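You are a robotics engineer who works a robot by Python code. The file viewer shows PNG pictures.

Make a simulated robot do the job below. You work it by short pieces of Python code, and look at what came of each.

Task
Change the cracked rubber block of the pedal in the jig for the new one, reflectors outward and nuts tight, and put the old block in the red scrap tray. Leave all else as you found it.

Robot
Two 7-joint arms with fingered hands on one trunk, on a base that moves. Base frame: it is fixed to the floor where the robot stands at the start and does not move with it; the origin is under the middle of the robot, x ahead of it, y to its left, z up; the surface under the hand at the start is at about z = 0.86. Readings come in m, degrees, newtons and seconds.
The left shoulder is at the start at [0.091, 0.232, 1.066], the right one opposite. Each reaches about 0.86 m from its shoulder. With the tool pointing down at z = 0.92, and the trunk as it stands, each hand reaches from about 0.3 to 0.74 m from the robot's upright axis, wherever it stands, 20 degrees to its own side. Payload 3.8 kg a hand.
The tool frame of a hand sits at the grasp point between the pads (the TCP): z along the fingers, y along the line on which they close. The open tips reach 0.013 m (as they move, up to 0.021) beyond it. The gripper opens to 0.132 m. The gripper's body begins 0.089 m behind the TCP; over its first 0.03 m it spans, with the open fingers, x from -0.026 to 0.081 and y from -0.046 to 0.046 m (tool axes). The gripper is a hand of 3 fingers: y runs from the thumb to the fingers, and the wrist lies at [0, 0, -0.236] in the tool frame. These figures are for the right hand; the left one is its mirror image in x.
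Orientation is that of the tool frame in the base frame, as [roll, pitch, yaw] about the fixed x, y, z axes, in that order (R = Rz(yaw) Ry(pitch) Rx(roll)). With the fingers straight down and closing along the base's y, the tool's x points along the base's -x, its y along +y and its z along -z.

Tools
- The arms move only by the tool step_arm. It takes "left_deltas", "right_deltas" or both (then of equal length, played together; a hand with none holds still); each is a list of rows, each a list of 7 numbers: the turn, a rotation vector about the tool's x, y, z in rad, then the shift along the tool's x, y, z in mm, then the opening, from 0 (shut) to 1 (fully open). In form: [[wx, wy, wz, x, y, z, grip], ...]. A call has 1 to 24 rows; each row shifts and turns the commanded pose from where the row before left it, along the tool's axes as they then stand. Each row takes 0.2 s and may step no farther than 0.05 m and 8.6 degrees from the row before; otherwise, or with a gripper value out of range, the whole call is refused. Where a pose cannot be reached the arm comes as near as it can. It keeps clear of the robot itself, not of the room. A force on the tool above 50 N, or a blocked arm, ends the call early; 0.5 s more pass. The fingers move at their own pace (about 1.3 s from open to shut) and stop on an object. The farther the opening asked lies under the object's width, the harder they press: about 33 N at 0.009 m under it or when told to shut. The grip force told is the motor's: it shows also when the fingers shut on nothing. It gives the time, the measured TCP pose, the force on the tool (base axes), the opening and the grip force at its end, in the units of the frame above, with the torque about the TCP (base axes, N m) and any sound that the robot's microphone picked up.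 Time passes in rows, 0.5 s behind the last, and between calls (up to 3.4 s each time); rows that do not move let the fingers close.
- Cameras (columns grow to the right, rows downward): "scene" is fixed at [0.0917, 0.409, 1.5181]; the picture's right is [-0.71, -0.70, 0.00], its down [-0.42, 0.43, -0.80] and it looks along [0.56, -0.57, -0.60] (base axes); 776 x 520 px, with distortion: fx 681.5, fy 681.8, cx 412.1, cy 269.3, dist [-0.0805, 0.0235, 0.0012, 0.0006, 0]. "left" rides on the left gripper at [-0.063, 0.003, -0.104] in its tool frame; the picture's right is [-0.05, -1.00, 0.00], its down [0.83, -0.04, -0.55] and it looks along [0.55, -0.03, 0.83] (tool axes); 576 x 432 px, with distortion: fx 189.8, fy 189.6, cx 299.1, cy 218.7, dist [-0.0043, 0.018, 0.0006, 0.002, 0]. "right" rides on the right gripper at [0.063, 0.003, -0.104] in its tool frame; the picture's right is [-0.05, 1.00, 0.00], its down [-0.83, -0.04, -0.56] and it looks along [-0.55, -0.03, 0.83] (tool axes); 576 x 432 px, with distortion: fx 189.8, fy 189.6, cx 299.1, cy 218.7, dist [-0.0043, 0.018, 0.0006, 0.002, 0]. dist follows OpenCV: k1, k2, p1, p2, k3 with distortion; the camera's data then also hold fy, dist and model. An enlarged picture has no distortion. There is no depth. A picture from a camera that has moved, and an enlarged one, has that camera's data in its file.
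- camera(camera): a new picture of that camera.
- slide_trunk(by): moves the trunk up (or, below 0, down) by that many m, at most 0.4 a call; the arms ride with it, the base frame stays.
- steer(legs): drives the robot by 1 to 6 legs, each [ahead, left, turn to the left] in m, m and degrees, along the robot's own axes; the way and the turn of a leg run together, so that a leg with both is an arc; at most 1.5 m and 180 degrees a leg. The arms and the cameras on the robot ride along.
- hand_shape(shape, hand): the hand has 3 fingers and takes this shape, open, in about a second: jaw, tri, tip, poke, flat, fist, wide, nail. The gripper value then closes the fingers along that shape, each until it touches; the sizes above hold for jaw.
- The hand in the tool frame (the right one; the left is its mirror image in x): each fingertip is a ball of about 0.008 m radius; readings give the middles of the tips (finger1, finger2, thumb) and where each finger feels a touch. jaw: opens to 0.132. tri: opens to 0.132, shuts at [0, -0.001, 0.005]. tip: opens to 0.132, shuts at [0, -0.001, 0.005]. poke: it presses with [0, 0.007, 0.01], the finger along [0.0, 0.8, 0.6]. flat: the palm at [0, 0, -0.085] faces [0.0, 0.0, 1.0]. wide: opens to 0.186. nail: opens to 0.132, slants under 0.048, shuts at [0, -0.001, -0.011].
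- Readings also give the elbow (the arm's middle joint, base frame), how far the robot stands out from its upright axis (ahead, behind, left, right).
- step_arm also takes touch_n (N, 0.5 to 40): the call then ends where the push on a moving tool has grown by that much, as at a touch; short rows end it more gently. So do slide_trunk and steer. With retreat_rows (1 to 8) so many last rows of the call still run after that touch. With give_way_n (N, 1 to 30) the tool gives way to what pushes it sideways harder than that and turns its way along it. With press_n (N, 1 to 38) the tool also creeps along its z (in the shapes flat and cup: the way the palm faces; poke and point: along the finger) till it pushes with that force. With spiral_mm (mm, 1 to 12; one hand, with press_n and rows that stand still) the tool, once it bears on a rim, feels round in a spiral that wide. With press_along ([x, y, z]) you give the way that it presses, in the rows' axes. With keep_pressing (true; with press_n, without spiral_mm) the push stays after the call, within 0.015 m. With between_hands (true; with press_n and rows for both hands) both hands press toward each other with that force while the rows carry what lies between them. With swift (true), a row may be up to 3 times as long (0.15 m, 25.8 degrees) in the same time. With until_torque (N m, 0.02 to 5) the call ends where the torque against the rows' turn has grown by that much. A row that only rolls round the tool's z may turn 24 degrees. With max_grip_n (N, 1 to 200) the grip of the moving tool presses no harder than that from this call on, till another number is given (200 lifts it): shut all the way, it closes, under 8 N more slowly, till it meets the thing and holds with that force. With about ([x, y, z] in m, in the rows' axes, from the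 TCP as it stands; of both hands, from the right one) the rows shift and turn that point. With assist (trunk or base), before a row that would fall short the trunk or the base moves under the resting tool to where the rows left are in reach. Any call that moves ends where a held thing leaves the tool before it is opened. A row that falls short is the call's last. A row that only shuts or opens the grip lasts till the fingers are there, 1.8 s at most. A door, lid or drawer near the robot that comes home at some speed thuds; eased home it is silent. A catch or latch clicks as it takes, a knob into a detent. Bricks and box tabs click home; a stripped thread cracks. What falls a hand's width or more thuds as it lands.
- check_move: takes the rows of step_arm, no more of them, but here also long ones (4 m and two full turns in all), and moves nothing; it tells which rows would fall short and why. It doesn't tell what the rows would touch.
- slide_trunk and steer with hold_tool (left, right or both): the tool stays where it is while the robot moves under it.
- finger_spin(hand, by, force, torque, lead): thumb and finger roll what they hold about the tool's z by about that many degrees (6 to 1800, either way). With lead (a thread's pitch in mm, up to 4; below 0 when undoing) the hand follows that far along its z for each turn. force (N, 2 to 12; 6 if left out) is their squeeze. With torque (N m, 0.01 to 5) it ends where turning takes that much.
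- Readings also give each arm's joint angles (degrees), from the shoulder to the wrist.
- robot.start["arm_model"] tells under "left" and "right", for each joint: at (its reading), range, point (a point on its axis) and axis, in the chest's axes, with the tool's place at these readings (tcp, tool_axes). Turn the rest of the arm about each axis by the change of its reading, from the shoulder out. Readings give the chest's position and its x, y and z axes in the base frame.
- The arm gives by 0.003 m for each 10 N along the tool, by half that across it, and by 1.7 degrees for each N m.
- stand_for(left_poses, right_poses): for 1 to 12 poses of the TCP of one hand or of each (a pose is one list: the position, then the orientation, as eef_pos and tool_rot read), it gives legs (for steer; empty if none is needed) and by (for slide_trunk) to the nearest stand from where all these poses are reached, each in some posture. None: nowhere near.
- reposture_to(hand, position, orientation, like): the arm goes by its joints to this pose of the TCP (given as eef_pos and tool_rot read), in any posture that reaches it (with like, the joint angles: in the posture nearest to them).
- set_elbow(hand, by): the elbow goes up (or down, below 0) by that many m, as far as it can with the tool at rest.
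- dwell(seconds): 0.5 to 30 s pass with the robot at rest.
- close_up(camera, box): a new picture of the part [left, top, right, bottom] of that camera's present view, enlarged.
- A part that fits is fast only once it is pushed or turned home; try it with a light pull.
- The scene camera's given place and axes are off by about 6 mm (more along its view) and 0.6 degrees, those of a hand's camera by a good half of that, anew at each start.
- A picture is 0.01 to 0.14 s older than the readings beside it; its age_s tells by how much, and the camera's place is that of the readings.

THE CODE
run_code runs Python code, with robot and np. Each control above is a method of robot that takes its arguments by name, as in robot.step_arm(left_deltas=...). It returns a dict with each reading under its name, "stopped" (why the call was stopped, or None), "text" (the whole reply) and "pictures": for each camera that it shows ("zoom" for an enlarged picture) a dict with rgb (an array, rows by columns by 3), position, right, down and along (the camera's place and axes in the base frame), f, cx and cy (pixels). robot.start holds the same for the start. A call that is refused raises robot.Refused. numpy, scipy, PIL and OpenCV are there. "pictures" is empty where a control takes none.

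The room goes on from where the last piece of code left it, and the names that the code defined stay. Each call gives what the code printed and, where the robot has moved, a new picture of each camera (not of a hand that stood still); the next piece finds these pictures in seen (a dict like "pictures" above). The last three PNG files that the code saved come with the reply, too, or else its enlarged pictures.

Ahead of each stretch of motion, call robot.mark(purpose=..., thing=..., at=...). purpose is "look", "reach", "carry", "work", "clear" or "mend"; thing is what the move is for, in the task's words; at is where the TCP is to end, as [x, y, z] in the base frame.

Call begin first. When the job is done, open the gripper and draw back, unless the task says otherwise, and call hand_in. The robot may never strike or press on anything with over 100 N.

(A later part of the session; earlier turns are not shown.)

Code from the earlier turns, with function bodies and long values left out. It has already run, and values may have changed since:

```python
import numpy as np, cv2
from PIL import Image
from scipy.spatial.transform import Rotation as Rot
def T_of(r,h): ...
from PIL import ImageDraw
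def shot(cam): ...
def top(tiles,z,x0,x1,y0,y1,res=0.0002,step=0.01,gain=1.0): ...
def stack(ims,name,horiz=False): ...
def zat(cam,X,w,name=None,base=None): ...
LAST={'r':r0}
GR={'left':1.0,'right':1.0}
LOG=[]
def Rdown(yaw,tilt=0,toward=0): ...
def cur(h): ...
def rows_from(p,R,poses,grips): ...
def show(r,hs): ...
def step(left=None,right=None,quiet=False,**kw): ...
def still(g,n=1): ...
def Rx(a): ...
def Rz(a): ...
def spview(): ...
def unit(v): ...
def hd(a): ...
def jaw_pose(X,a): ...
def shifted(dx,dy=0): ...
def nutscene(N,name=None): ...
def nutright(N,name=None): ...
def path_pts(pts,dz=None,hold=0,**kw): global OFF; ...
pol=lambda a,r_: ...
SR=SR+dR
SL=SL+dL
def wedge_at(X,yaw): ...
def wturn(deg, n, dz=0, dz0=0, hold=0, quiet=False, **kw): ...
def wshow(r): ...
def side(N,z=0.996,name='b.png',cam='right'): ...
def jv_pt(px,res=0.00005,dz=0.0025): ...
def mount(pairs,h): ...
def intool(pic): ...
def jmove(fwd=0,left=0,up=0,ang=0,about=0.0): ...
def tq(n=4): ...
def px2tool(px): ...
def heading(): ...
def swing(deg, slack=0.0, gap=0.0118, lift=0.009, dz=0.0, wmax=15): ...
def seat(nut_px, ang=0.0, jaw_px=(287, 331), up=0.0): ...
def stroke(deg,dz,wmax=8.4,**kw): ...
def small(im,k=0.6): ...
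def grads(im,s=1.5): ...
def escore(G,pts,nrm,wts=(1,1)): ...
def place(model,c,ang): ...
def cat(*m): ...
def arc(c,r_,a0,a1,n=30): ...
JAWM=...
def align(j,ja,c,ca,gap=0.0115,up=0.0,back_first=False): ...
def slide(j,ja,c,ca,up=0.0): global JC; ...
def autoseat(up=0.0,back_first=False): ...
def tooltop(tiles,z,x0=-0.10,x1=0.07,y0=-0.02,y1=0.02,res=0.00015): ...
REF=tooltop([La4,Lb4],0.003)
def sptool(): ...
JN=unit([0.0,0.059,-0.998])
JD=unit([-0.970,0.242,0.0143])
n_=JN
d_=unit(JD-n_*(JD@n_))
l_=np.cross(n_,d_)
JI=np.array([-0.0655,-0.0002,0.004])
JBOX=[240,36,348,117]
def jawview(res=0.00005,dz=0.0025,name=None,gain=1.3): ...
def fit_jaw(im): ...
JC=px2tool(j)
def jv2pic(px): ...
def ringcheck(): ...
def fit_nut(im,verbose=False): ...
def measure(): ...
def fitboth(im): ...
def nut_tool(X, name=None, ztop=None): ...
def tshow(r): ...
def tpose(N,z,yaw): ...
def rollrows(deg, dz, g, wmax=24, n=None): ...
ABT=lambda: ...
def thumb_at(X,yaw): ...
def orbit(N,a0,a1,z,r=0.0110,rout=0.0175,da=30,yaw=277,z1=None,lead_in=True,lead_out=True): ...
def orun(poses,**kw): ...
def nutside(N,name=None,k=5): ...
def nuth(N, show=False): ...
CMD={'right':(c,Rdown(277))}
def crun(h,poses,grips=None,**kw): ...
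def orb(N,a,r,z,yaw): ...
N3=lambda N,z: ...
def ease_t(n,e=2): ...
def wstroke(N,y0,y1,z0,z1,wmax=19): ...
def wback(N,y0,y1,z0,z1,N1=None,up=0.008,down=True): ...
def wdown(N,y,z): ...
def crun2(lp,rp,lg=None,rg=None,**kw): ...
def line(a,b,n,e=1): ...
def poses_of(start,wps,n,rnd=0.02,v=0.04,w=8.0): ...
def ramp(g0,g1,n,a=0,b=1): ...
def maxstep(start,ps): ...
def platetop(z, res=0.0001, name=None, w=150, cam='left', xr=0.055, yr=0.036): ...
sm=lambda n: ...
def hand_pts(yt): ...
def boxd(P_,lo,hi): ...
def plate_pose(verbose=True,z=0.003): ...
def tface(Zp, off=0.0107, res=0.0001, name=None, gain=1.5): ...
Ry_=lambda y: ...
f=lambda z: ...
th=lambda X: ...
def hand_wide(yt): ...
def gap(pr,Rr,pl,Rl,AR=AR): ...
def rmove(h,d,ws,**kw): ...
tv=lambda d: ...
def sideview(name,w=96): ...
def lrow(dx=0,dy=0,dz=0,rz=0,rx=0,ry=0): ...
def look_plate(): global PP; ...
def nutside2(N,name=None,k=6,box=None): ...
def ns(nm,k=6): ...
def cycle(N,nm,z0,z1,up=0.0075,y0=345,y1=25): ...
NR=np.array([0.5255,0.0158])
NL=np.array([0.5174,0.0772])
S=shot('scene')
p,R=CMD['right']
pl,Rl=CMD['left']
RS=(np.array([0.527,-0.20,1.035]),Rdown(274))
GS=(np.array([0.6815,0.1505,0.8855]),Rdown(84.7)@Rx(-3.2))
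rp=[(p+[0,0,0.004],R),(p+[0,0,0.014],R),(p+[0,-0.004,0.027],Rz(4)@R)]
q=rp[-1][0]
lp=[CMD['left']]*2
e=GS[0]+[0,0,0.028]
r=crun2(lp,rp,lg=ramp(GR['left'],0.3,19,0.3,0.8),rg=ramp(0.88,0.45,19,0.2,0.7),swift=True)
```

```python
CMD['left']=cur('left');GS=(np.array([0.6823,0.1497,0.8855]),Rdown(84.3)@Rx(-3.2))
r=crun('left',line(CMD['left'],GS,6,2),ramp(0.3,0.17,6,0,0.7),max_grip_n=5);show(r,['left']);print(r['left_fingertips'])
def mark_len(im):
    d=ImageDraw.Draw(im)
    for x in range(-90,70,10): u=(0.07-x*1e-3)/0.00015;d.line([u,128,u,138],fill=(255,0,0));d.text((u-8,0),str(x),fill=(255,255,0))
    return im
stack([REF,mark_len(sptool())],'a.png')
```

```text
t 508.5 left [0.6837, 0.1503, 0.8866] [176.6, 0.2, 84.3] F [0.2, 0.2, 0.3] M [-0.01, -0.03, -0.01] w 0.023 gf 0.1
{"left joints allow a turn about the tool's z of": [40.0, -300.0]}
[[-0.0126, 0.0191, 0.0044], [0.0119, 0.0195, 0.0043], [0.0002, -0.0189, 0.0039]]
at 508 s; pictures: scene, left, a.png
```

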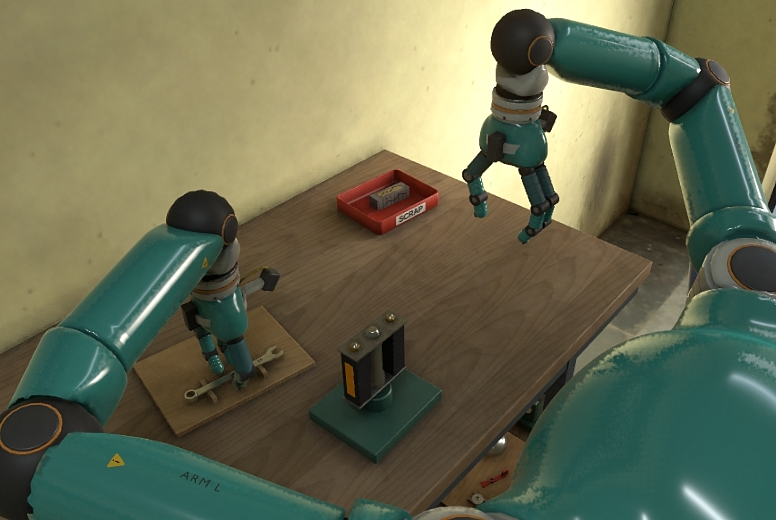

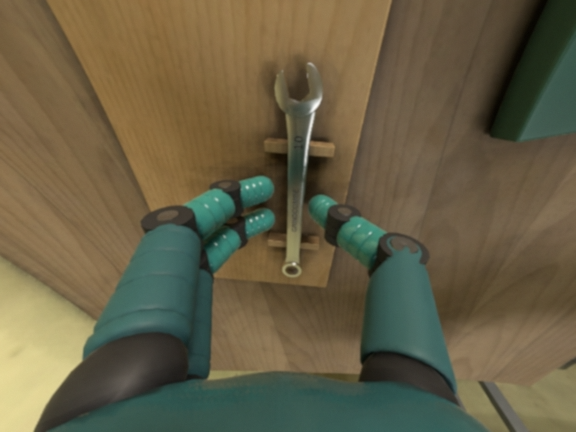

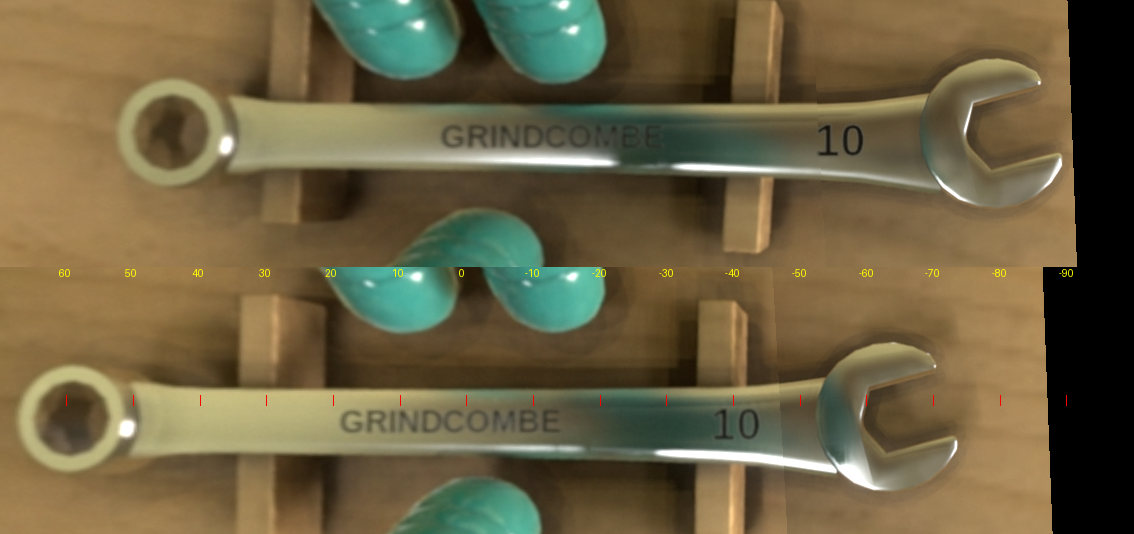

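```python
r=step(left=[lrow(0,-1.4,0.5),lrow(0,-1.3,0.5)],quiet=True);show(r,['left'])
mark_len(sptool()).save('a.png')
```

```text
t 509.2 left [0.681, 0.1505, 0.8842] [176.4, 0.2, 84.3] F [-0.4, -0.5, 0.6] M [-0.02, 0.0, -0.02] w 0.0215 gf 0.0
{"left joints allow a turn about the tool's z of": [40.0, -300.0]}
at 509 s; pictures: scene, a.png
```

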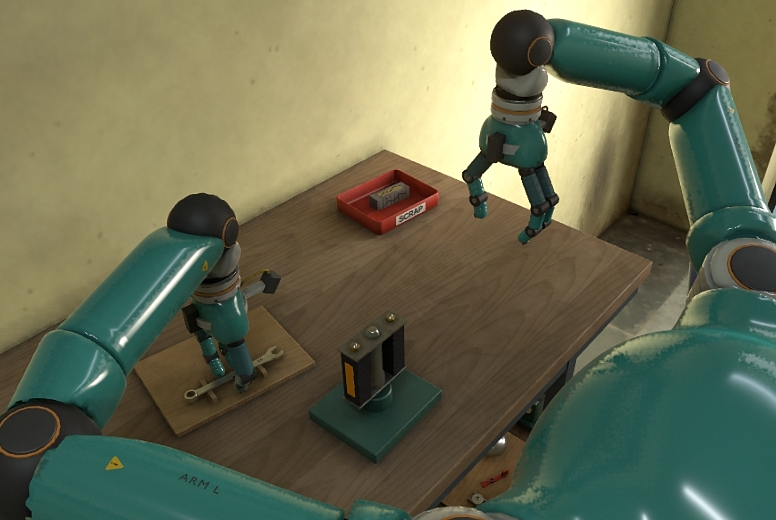

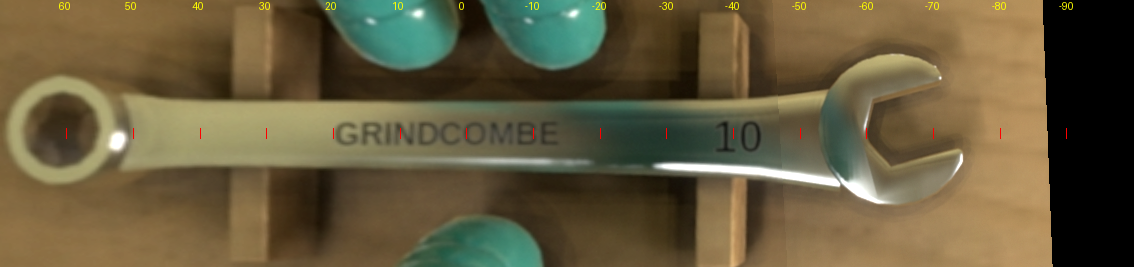

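```python
r=step(left=[lrow(0,0,-0.5)]+still(0.0)+still(0.0,2),max_grip_n=5,quiet=True);print(r['left_eef_pos'],r['left_finger_force'],r['left_fingertips'],r.get('left_touch'))
a=mark_len(sptool())
for n in (10,15):
    r=step(left=still(0.0,2),max_grip_n=n,quiet=True);print(r['left_eef_pos'],r['left_finger_force'],r['left_mean force'],r['left_fingertips'],r.get('left_touch'))
stack([a,mark_len(sptool())],'a.png');jawview(name='b.png')
```

```text
[0.681, 0.1521, 0.8852] 5.1 [[-0.0124, 0.0113, 0.0056], [0.0119, 0.0106, 0.0048], [0.0002, -0.0129, 0.0044]] [[-0.0118, 0.006, 0.0042], [0.0114, 0.0048, 0.0053], [0.0002, -0.0053, 0.0047]]
[0.6811, 0.1521, 0.885] 10.3 [-0.28, 0.12, 0.3] [[-0.0124, 0.0113, 0.0056], [0.0119, 0.0106, 0.0048], [-0.0009, -0.0119, 0.0042]] [[-0.0116, 0.0056, 0.0048], [0.0108, 0.0048, 0.0046], [0.0001, -0.0054, 0.0044]]
[0.6811, 0.1521, 0.885] 14.9 [0.42, 0.33, -0.02] [[-0.0116, 0.0109, 0.0045], [0.012, 0.0105, 0.0042], [-0.0009, -0.0119, 0.0042]] [[-0.0123, 0.0056, 0.0047], [0.0105, 0.0044, 0.0049], [0.0, -0.0067, 0.0042]]
at 512 s; pictures: scene, left, a.png, b.png
```

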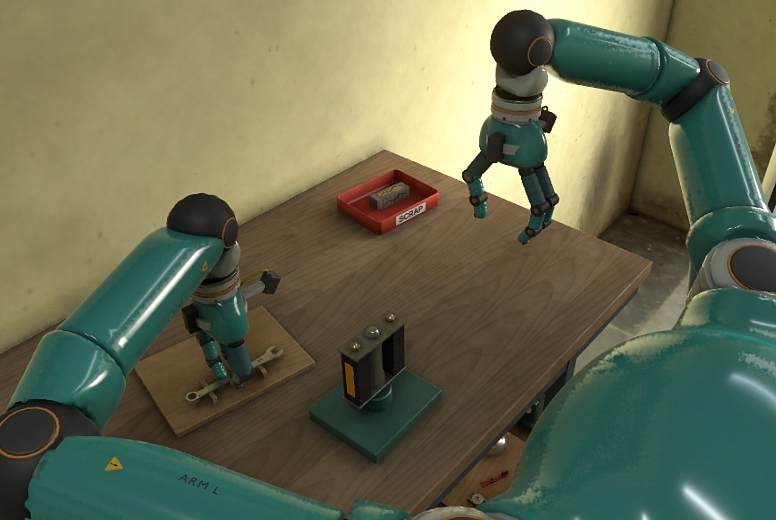

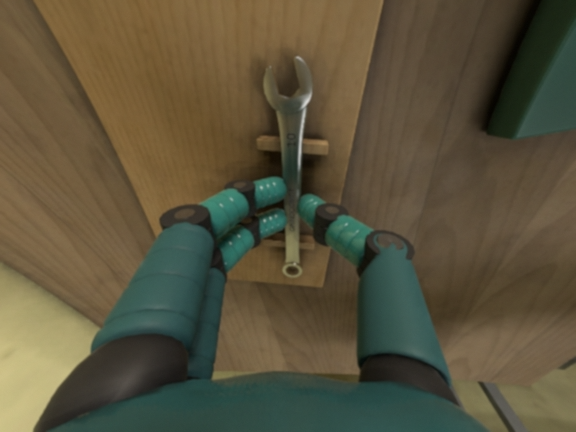

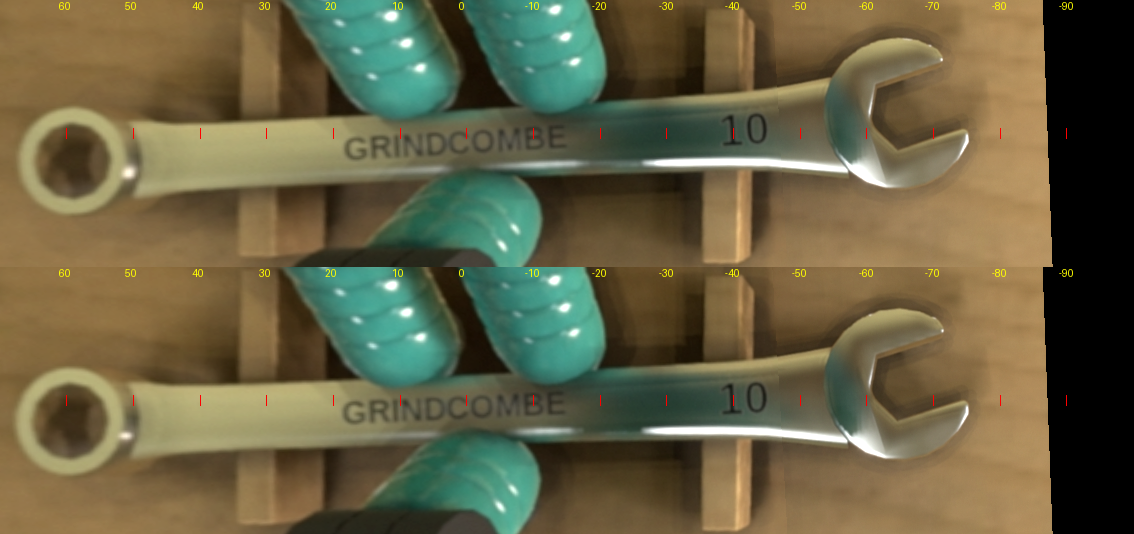

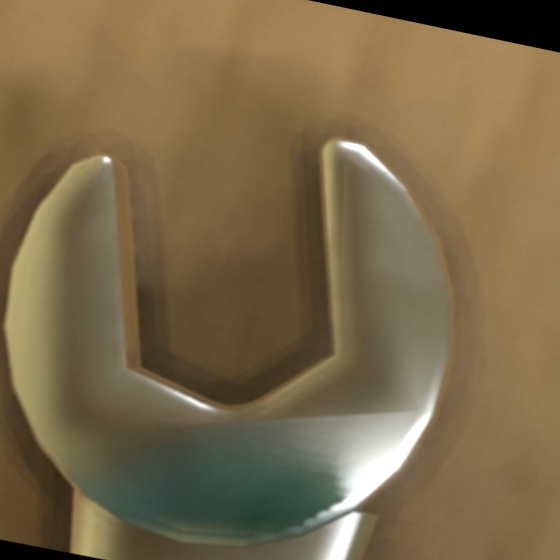

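```python
OLDJ=(JI.copy(),JD.copy(),d_.copy(),l_.copy(),list(JBOX))
Q=Rot.from_rotvec(n_*np.radians(2.2)).as_matrix()
JI=JI+0.00125*d_+0.0025*l_;d_=Q@d_;l_=Q@l_;JD=Q@JD;JBOX=[232,32,340,113]
im=jawview();j,ja=fit_jaw(im);o=Image.fromarray(im).copy();d=ImageDraw.Draw(o)
for u,v in place(JAWM,j,ja)[0]: d.ellipse([u-1,v-1,u+1,v+1],fill=(255,0,0))
print(j,ja,JI,JD,OLDJ[1]);JC=px2tool(j);print(JC,heading());o.save('a.png')
S=shot('scene');t=[zat('scene',N3(N,0.996),130,base=S) for N in (NR,NL)]
stack([top([z],0.9967,N[0]-0.012,N[0]+0.012,N[1]-0.012,N[1]+0.012,res=0.00005,step=0.005,gain=1.4) for z,N in zip(t,(NR,NL))],'b.png',True)
```

```text
[275.0468 334.5089] 0.21794074927373047 [-0.0661  0.0025  0.0042] [-0.9601  0.279   0.0165] [-0.9702  0.242   0.0143]
[-0.0659  0.0039  0.0042] -79.66799232032237
at 512 s; pictures: a.png, b.png
```

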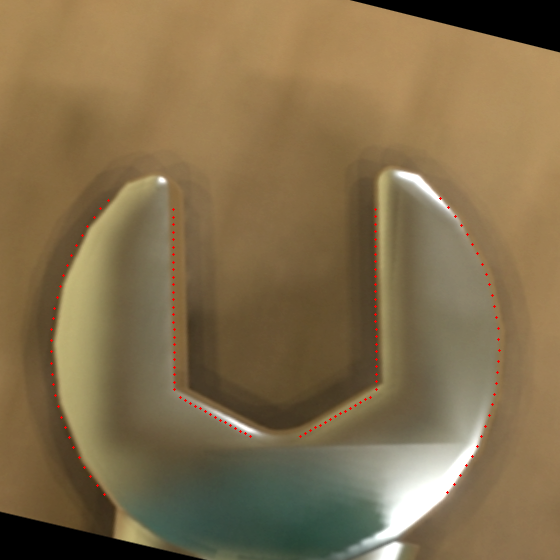

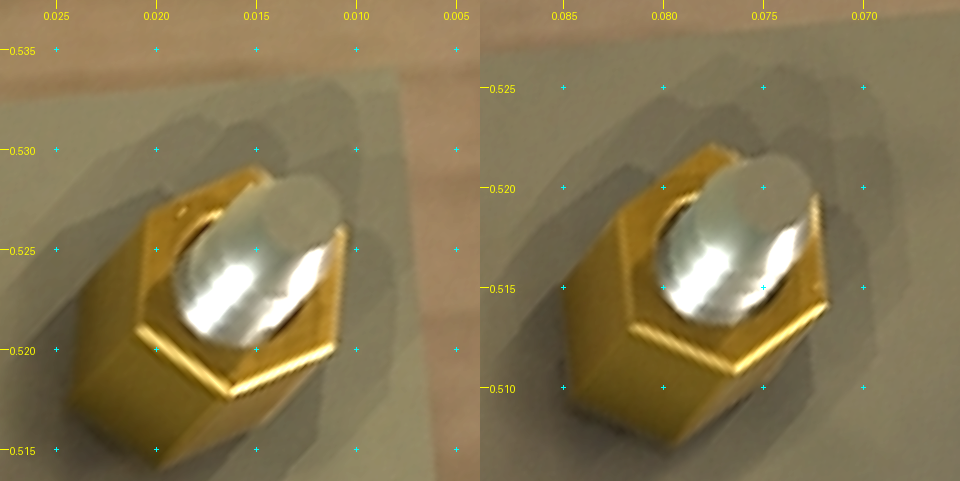

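```python
import inspect
print(LAST['r']['text'])
s=robot.camera(camera='scene');Image.fromarray(s['pictures']['scene']['rgb']).save('a.png')
s=robot.camera(camera='left');Image.fromarray(s['pictures']['left']['rgb']).save('b.png')
s=robot.camera(camera='right');Image.fromarray(s['pictures']['right']['rgb']).save('c.png')
```

```text
t: 511.6
left_eef_pos: [0.6811, 0.1521, 0.885]
left_tool_rot: [176.5, 0.2, 84.1]
left_ft_force: [0.2, -0.2, -0.2]
left_mean force: [0.42, 0.33, -0.02]
left_moment: [0.01, 0.01, 0.0]
left_gripper_width: 0.0063
left_finger_force: 14.9
left_shape: jaw
left_fingertips: [[-0.0116, 0.0109, 0.0045], [0.012, 0.0105, 0.0042], [-0.0009, -0.0119, 0.0042]]
left_touch: [[-0.0123, 0.0056, 0.0047], [0.0105, 0.0044, 0.0049], [0.0, -0.0067, 0.0042]]
left_joint angles: [117.7, 63.0, -74.0, 97.6, -83.6, 90.2, -124.5]
left_elbow: [0.4989, 0.3997, 1.1033]
right_eef_pos: [0.53, -0.1998, 1.029]
right_tool_rot: [179.6, 0.8, -85.7]
right_ft_force: [0.0, 0.8, -0.1]
right_mean force: [0.22, -0.1, 0.39]
right_moment: [0.02, -0.01, -0.03]
right_gripper_width: 0.0596
right_finger_force: 0.0
right_shape: jaw
right_fingertips: [[0.0123, 0.0371, 0.0055], [-0.0124, 0.038, 0.0052], [-0.0005, -0.0393, 0.004]]
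right_joint angles: [127.0, 80.4, -58.5, 117.7, 120.5, -107.0, -110.8]
right_elbow: [0.4269, -0.4623, 1.1604]
left joints allow a turn about the tool's z of: [40.0, -300.0]
trunk travel left (down, up): [-0.351, 0.131]
robot x, y, heading: [0.1304, -0.0015, -0.1]
stands out: [0.601, 0.28, 0.466, 0.531]
chest position: [0.1786, 0.0006, 1.047]
chest axes: [[0.8724, 0.0012, -0.4888], [-0.0014, 1.0, 0.0], [0.4888, 0.0007, 0.8724]]
at 512 s; pictures: a.png, b.png, c.png
```

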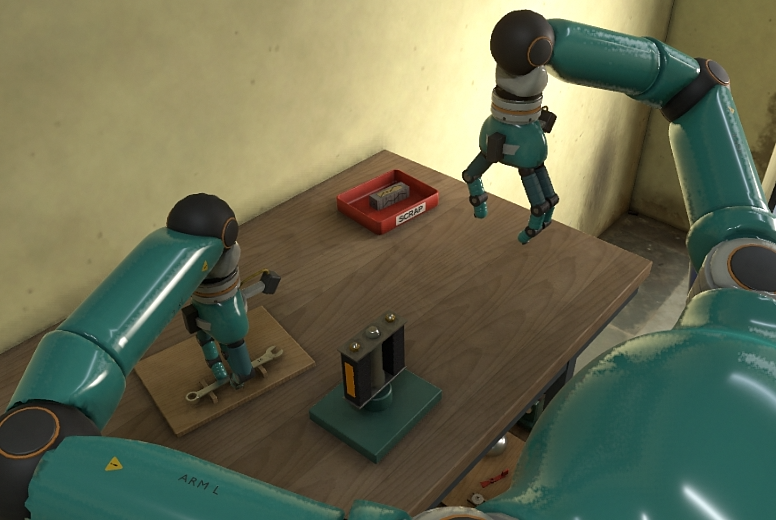

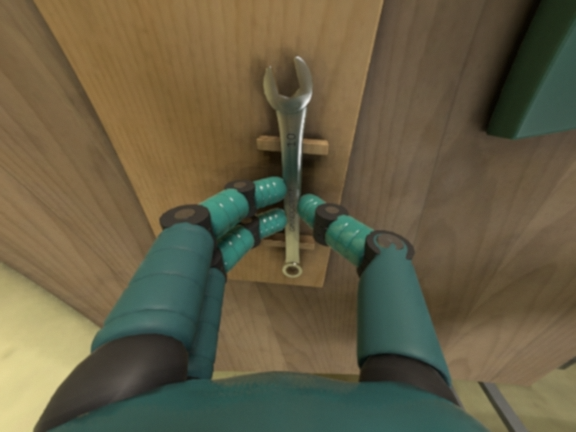

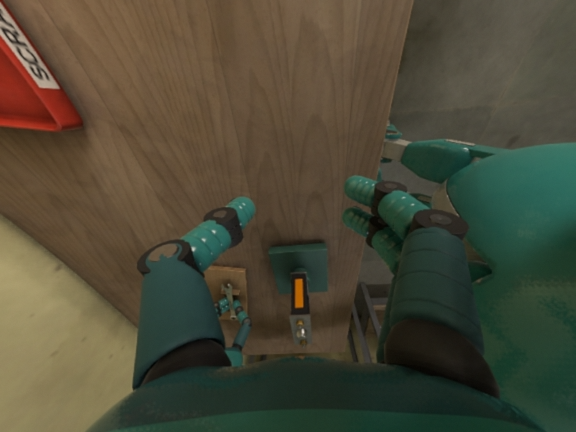

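```python
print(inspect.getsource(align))
print(JD,JN,JC,n_,d_,l_)
for i,q in enumerate(LOG):
    if 'left_eef_pos' in q:
        p=np.array(q['left_eef_pos'])
        if 0.98<p[2]<1.03 and 0.4<p[0]<0.62 and q['left_finger_force']>5:
            print(i,q['t'],p,q['left_tool_rot'],q['left_ft_force'],q['stopped'] and q['stopped'][:30])
```

```text
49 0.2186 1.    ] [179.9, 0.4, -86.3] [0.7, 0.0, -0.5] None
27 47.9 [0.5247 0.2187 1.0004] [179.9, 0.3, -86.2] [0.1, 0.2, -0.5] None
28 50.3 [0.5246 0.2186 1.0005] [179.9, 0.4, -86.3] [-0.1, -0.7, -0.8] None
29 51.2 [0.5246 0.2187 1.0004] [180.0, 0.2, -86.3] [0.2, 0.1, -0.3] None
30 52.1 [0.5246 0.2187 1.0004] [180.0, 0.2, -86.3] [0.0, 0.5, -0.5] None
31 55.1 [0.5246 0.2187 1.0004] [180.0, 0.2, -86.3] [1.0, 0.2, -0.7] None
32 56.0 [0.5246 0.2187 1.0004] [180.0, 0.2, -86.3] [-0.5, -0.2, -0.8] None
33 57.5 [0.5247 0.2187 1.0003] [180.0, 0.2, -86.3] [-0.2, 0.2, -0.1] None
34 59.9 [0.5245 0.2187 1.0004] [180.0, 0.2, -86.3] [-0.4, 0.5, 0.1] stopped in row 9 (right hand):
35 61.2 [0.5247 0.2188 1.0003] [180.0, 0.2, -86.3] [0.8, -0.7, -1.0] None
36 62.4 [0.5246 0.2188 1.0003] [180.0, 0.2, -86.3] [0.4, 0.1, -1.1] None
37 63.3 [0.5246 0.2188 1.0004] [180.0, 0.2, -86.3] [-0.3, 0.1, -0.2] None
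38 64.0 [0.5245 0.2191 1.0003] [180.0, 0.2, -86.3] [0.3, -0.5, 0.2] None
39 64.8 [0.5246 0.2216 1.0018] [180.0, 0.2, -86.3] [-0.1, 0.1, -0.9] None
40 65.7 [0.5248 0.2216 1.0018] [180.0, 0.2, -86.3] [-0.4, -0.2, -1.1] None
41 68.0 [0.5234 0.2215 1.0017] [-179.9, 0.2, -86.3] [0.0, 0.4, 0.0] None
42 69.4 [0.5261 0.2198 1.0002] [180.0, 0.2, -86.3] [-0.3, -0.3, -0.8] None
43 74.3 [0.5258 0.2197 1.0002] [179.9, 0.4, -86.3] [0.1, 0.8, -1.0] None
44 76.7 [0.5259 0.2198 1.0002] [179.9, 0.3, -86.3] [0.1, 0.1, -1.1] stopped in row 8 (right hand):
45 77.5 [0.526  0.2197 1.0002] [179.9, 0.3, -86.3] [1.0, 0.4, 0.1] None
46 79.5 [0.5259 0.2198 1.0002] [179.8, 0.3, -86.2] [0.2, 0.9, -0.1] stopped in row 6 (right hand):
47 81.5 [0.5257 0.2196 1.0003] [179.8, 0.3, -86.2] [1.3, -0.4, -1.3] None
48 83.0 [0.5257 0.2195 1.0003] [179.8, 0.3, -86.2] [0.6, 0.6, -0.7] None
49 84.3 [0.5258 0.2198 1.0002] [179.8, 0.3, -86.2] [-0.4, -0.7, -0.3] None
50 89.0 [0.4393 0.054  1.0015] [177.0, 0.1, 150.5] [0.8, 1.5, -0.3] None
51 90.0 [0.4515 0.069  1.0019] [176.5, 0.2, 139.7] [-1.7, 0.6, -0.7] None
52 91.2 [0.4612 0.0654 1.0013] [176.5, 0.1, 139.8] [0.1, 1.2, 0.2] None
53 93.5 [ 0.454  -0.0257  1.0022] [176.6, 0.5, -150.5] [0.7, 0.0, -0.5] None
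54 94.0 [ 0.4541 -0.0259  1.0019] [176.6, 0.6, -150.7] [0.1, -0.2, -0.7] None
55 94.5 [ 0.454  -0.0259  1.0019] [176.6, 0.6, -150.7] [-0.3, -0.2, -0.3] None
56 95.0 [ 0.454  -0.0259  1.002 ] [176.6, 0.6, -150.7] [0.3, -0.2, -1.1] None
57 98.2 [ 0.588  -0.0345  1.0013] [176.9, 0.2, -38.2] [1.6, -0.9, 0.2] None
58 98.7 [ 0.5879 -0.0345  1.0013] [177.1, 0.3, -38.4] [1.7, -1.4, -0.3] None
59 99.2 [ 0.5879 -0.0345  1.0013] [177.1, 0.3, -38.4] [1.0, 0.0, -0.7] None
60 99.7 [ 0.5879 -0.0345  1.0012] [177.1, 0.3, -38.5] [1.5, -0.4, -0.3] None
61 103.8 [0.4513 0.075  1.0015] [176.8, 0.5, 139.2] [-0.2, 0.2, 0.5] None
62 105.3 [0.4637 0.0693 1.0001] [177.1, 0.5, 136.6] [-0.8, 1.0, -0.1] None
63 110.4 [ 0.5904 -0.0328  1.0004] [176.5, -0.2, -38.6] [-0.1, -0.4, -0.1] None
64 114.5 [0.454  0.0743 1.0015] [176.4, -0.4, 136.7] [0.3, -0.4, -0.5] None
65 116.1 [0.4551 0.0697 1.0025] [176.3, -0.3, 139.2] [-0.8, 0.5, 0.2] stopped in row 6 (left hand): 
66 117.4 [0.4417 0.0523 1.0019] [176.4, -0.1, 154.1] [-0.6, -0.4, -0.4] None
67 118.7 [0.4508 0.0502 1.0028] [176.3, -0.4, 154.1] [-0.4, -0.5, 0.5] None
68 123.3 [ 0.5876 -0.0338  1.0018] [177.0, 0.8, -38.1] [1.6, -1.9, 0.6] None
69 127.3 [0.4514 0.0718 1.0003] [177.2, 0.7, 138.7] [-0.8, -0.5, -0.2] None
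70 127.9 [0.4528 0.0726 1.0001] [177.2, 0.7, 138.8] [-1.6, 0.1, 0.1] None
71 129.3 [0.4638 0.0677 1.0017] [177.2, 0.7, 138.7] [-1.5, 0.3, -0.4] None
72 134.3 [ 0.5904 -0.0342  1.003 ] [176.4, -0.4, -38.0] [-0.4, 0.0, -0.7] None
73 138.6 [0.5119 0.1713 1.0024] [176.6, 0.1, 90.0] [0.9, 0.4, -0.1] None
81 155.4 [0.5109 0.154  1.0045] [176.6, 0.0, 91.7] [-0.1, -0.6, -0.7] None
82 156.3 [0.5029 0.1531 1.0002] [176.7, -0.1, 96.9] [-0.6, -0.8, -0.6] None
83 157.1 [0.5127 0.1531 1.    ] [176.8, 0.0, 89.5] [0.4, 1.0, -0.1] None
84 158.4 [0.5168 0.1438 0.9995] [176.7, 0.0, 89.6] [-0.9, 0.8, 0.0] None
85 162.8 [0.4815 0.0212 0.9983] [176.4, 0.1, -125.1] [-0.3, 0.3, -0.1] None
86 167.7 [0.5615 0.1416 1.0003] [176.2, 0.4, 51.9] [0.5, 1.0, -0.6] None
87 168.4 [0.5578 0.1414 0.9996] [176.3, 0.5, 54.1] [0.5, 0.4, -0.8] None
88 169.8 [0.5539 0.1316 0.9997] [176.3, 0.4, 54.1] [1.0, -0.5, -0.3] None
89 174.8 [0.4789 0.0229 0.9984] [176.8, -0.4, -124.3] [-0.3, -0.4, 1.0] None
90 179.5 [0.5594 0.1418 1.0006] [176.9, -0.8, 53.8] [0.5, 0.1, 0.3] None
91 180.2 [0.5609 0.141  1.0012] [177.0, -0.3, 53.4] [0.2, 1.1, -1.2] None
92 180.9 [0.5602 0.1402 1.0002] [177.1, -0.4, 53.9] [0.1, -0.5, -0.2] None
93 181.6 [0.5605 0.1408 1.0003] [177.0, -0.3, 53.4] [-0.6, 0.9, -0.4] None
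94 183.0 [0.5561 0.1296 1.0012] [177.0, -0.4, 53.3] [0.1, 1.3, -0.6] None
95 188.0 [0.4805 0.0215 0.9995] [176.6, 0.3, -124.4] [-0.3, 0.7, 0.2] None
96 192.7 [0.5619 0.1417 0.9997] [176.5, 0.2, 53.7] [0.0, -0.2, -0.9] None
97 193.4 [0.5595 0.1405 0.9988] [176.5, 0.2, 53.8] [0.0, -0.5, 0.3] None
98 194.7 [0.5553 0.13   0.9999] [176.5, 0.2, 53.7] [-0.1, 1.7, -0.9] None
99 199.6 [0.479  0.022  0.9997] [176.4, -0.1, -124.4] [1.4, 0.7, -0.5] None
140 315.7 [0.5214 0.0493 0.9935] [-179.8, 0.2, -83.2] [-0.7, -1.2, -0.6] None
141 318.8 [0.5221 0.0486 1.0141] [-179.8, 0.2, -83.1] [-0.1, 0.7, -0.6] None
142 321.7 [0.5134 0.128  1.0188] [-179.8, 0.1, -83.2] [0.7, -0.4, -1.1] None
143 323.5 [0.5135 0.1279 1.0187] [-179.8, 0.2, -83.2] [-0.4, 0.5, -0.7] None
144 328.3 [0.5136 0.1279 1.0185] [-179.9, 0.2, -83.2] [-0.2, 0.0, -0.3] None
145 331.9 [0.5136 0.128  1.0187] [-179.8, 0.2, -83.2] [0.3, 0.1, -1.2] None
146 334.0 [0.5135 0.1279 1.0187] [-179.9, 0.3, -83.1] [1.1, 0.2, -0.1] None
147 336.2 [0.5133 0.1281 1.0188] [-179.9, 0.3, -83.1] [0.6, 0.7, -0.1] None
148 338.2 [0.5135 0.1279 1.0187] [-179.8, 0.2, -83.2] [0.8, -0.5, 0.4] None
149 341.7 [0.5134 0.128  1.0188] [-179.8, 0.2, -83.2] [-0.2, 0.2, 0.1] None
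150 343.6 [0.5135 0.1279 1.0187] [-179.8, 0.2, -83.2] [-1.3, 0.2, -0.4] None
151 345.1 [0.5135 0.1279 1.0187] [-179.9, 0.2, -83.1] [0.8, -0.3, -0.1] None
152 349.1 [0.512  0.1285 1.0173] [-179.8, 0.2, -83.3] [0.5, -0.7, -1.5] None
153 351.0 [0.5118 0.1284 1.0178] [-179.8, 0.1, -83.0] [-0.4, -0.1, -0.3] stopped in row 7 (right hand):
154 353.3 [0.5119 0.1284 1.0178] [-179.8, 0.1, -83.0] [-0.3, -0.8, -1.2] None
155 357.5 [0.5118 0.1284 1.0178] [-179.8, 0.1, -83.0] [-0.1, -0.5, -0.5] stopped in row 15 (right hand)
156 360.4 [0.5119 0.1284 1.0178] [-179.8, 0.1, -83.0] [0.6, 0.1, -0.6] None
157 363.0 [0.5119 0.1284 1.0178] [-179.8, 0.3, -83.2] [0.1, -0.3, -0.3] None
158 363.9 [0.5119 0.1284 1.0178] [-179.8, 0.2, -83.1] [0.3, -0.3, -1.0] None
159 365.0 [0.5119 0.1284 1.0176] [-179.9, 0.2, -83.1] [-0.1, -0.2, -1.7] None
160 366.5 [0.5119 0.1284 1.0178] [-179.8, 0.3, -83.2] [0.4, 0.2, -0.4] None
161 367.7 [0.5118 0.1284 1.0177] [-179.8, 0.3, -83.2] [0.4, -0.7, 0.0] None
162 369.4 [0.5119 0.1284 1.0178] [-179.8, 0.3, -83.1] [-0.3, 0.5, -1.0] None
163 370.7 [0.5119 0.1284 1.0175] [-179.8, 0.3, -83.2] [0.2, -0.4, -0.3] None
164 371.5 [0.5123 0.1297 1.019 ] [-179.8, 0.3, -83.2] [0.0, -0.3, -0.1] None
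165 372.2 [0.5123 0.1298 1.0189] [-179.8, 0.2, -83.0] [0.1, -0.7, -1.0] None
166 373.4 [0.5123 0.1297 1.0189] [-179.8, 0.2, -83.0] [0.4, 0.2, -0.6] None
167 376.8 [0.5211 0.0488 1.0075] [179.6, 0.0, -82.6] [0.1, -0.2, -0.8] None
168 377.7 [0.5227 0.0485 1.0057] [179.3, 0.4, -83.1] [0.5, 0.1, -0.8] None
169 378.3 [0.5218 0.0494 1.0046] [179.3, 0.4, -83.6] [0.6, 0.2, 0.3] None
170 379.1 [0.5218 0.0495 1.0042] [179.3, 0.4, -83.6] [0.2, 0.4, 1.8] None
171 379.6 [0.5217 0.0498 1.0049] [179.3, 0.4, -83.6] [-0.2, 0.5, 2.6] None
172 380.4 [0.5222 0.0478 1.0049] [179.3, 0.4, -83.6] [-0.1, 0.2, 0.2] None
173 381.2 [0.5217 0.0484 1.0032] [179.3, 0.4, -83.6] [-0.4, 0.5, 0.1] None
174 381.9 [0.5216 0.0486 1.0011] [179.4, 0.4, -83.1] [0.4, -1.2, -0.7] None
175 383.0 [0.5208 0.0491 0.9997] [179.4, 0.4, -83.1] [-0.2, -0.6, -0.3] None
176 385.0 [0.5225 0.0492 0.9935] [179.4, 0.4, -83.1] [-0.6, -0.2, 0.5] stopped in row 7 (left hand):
at 512 s; pictures: none, as the robot has not moved
```

```python
NLl=np.array([0.5178,0.0782]);NRl=np.array([0.5258,0.0170])
p,R=cur('left');X0=p+R@JC;a0=heading();print(X0,a0)
A=66.0
X1=np.r_[NLl,1.010]-0.020*hd(A)
lift=[(p+[0,0,z],R) for z in (0.003,0.009,0.020,0.038)]
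N=21;ts=ease_t(N,2);car=[]
for t in ts:
    s=t*t*(3-2*t)*0.5+0.5*t
    X=X0+(X1-X0)*s
    z0=X0[2]+0.038
    z=z0+(1.030-z0)*np.sin(min(t/0.42,1)*np.pi/2)-0.020*(0.5-0.5*np.cos(np.pi*np.clip((t-0.7)/0.3,0,1)))
    X[2]=z
    car.append(jaw_pose(X,a0+(A-a0)*t))
for q,Q in car: print(q.round(3),(q+Q@JC).round(3))
rows=rows_from(p,R,lift+car,[0.0]*(N+4))
print(np.abs(np.degrees(np.linalg.norm(np.array(rows)[:,:3],axis=1))).round(1),np.linalg.norm(np.array(rows)[:,3:6],axis=1).round(0))
```

```text
[0.6785 0.0861 0.8812] -79.66799232032237
[0.677 0.152 0.93 ] [0.677 0.086 0.926]
[0.668 0.151 0.944] [0.674 0.085 0.94 ]
[0.653 0.149 0.965] [0.667 0.084 0.961]
[0.637 0.145 0.984] [0.66  0.083 0.98 ]
[0.62  0.14  1.001] [0.651 0.082 0.997]
[0.604 0.134 1.015] [0.642 0.08  1.011]
[0.587 0.127 1.025] [0.632 0.079 1.021]
[0.57  0.119 1.032] [0.622 0.077 1.028]
[0.554 0.11  1.034] [0.611 0.076 1.03 ]
[0.539 0.1   1.034] [0.6   0.074 1.03 ]
[0.525 0.09  1.034] [0.588 0.072 1.03 ]
[0.512 0.079 1.034] [0.577 0.07  1.03 ]
[0.5   0.069 1.034] [0.566 0.069 1.03 ]
[0.491 0.058 1.034] [0.556 0.067 1.03 ]
[0.482 0.048 1.033] [0.546 0.066 1.029]
[0.476 0.038 1.03 ] [0.537 0.064 1.026]
[0.471 0.029 1.025] [0.528 0.063 1.021]
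[0.469 0.021 1.019] [0.521 0.062 1.015]
[0.469 0.013 1.015] [0.514 0.061 1.011]
[0.47  0.009 1.014] [0.511 0.06  1.01 ]
[0.47  0.007 1.014] [0.51 0.06 1.01]
[0.  0.  0.  0.  2.2 5.  7.7 7.7 7.7 7.7 7.7 7.7 7.7 7.7 7.7 7.7 7.7 7.7
 7.7 7.7 7.7 7.7 7.7 5.  2.2] [ 3.  6. 11. 18.  8. 17. 26. 25. 24. 23. 21. 20. 18. 18. 17. 17. 16. 14.
 13. 12. 11. 10.  9.  5.  2.]
at 512 s; pictures: none, as the robot has not moved
```

```python
lift=[(p+[0,0,z],R) for z in (0.003,0.010,0.022)]
car=[];z0=X0[2]+0.022
for i,t in enumerate(ts):
    s=t*t*(3-2*t)*0.5+0.5*t
    X=X0+(X1-X0)*s;u=(i+1)/N
    X[2]=z0+(1.030-z0)*np.sin(min(u/0.48,1)*np.pi/2)-0.020*(0.5-0.5*np.cos(np.pi*np.clip((t-0.7)/0.3,0,1)))
    car.append(jaw_pose(X,a0+(A-a0)*t))
rows=rows_from(p,R,lift+car,[0.0]*(N+3))
print(np.linalg.norm(np.array(rows)[:,3:6],axis=1).round(0),[round(q[2],3) for q,Q in car])
c=robot.check_move(left_deltas=rows);print(c['text'])
```

```text
[ 3.  7. 12. 20. 21. 24. 24. 23. 22. 21. 20. 19. 18. 17. 17. 16. 14. 13.
 12. 11. 10.  9.  5.  2.] [np.float64(0.927), np.float64(0.946), np.float64(0.964), np.float64(0.981), np.float64(0.996), np.float64(1.009), np.float64(1.02), np.float64(1.027), np.float64(1.032), np.float64(1.034), np.float64(1.034), np.float64(1.034), np.float64(1.034), np.float64(1.034), np.float64(1.033), np.float64(1.03), np.float64(1.025), np.float64(1.019), np.float64(1.015), np.float64(1.014), np.float64(1.014)]
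every row is in reach
left fingertips at the last pose, as now bent (base frame): [[0.469, 0.022, 1.01], [0.455, 0.003, 1.01], [0.479, -0.002, 1.01]]
at 512 s; pictures: scene
```

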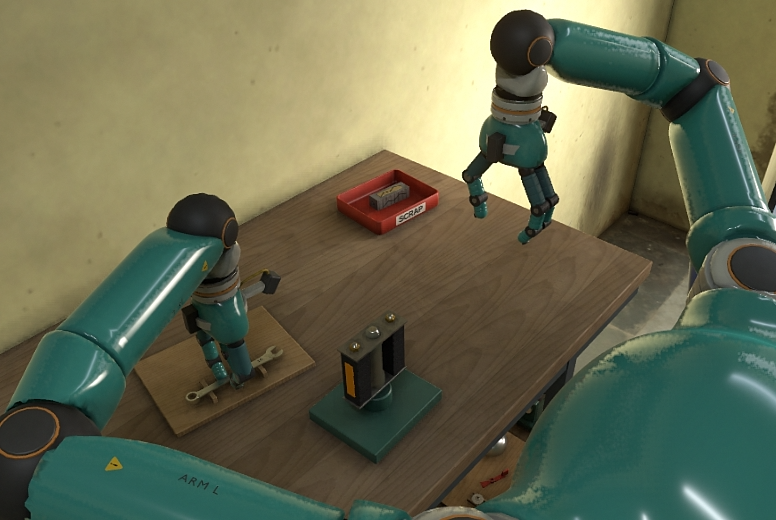

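```python
robot.mark(purpose='carry',thing='spanner to the left nut',at=[float(v) for v in car[-1][0]])
r=step(left=rows)
print(heading())
im=jawview();j,ja=fit_jaw(im);print(j,ja);Image.fromarray(im).save('a.png')
side(NL,z=1.0)
```

```text
t 516.9 left [0.4715, 0.0053, 1.0144] [176.3, 0.0, -130.2] F [0.5, -1.0, 0.2] M [0.01, 0.03, 0.03] w 0.0059 gf 14.7
{'left_touch': [[-0.0121, 0.0068, 0.0043], [0.0114, 0.0046, 0.0047], [-0.0001, -0.0047, 0.0043]], "left joints allow a turn about the tool's z of": [240.0, -130.0]}
66.03167750273548
[279.5324 329.7781] 0.020575574761016922
at 517 s; pictures: scene, left, a.png, b.png
```

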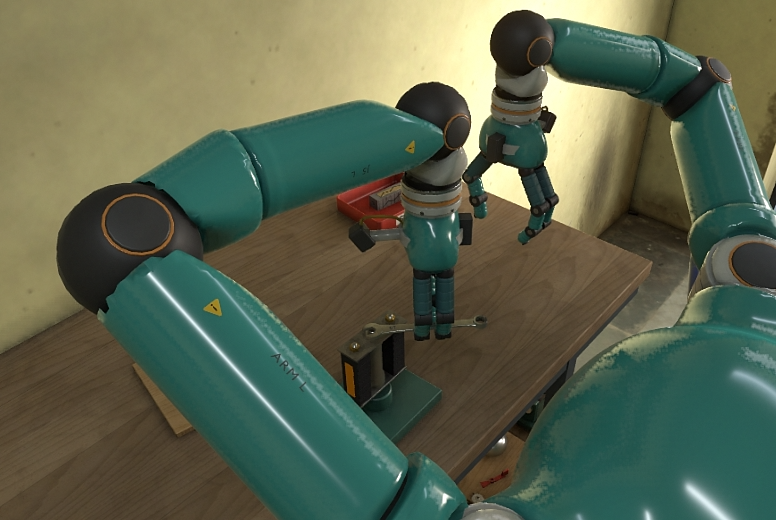

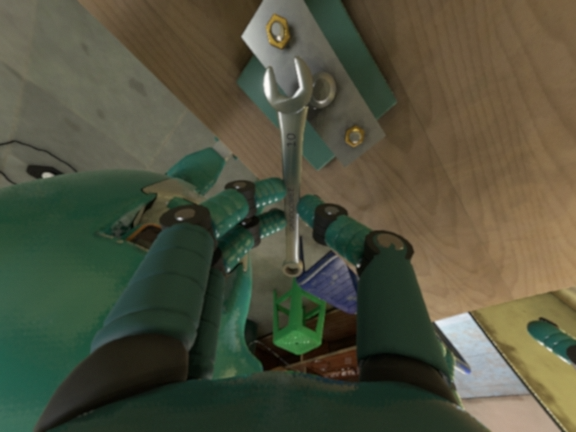

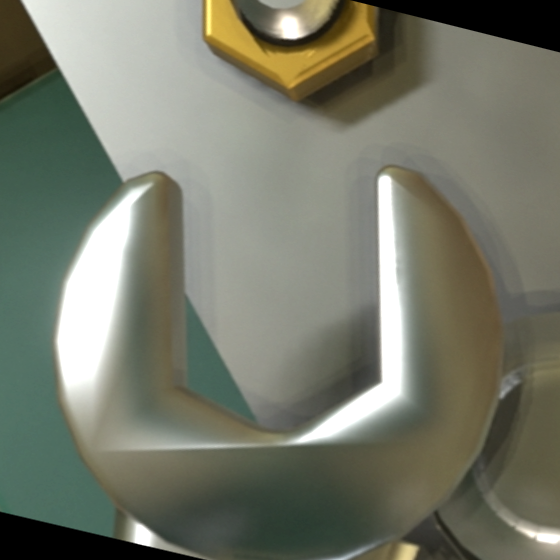

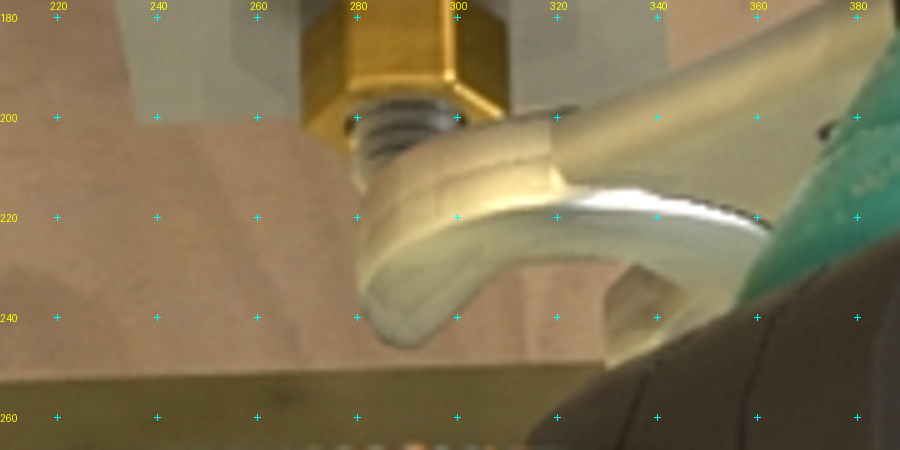

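```python
p,R=cur('left');a=heading();print(p+R@JC)
dzz=0.9957-(p+R@JC)[2]
ps=[(p+f*0.0072*hd(a)+f*0.0005*hd(a-90)+[0,0,k*dzz],R) for f,k in ((0.3,0.1),(0.7,0.35),(0.95,0.65),(1,0.9),(1,1))]
robot.mark(purpose='reach',thing='left nut, with the spanner',at=[float(v) for v in ps[-1][0]])
r=step(left=rows_from(p,R,ps,[0.0]*5),touch_n=4)
p,R=cur('left');print(p+R@JC)
j,ja,c,ca,o=measure();o.save('a.png');side(NL)
```

```text
[0.5108 0.0584 1.0104]
t 518.2 left [0.473, 0.0118, 1.0004] [176.5, -0.1, -130.1] F [0.2, 0.0, -1.0] M [0.01, 0.02, -0.03] w 0.0059 gf 15.2
{'left_touch': [[-0.0125, 0.0057, 0.0048], [0.0109, 0.0047, 0.0049], [-0.0008, -0.0051, 0.0038]], "left joints allow a turn about the tool's z of": [240.0, -130.0]}
[0.5123 0.0649 0.9963]
jaw [278.9 327.9] 0.0 nut [264.2  77.5] 0.3   nut half-width 96.0 rms 1.2
at 518 s; pictures: scene, left, a.png, b.png
```

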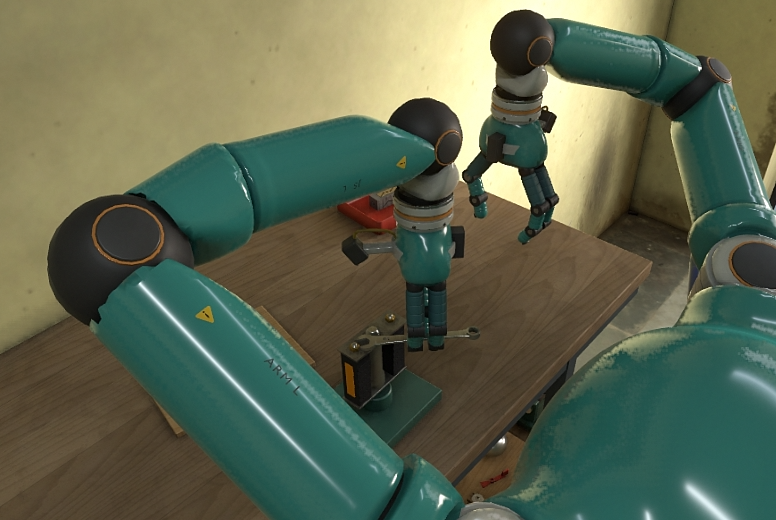

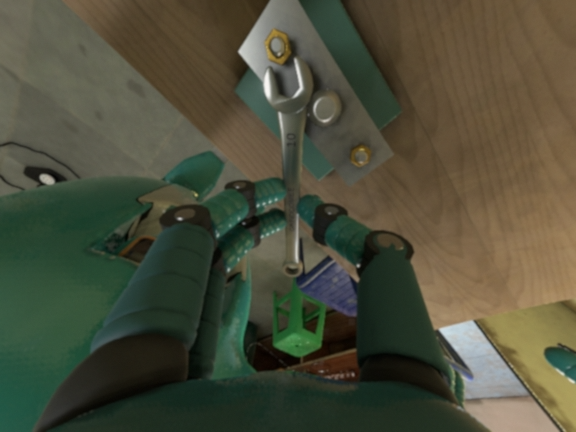

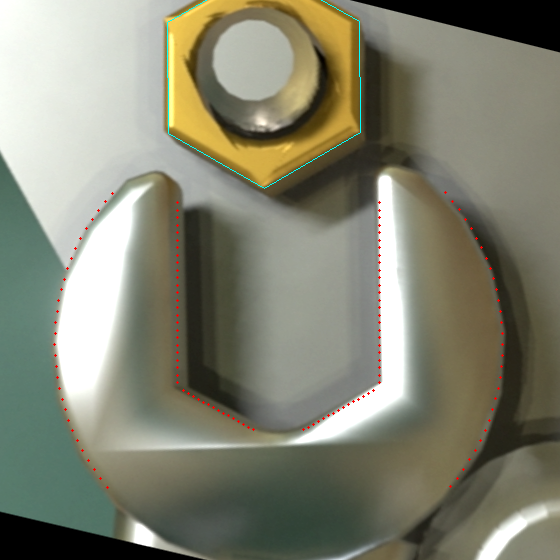

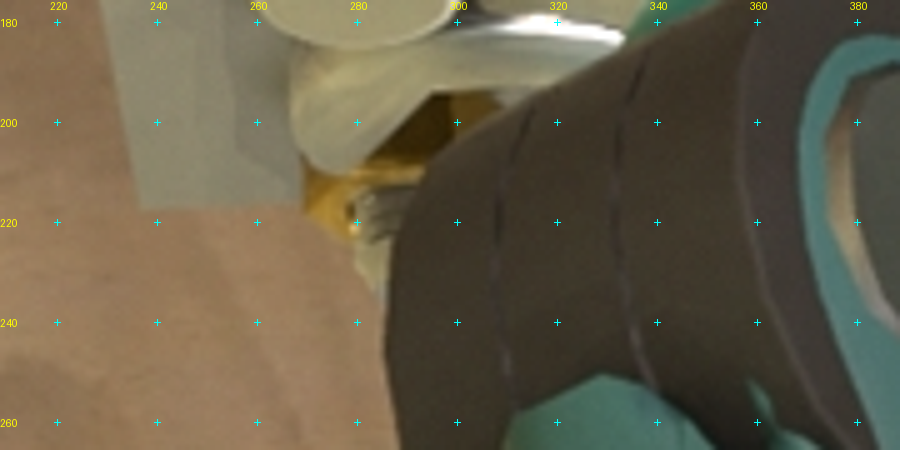

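```python
robot.mark(purpose='work',thing='left nut: tighten',at=[0.476,0.024,0.999])
r,o=autoseat(up=-0.001)
im=jawview();Image.fromarray(im).save('a.png');side(NL)
p,R=cur('left');print(p+R@JC,heading())
```

```text
jaw [278.9 328. ] 0.0 nut [264.1  77.4] 0.3   nut half-width 96.1 rms 1.2
jaw [289.6 331.7] -0.4 nut [297.  101.4] -0.4   nut half-width 97.6 rms 1.3
slide None [-0.2, 0.1, 0.2] [0.4787, 0.0225, 0.9986]
[0.5182 0.0758 0.9946] 66.63180306922514
at 520 s; pictures: scene, left, a.png, b.png
```

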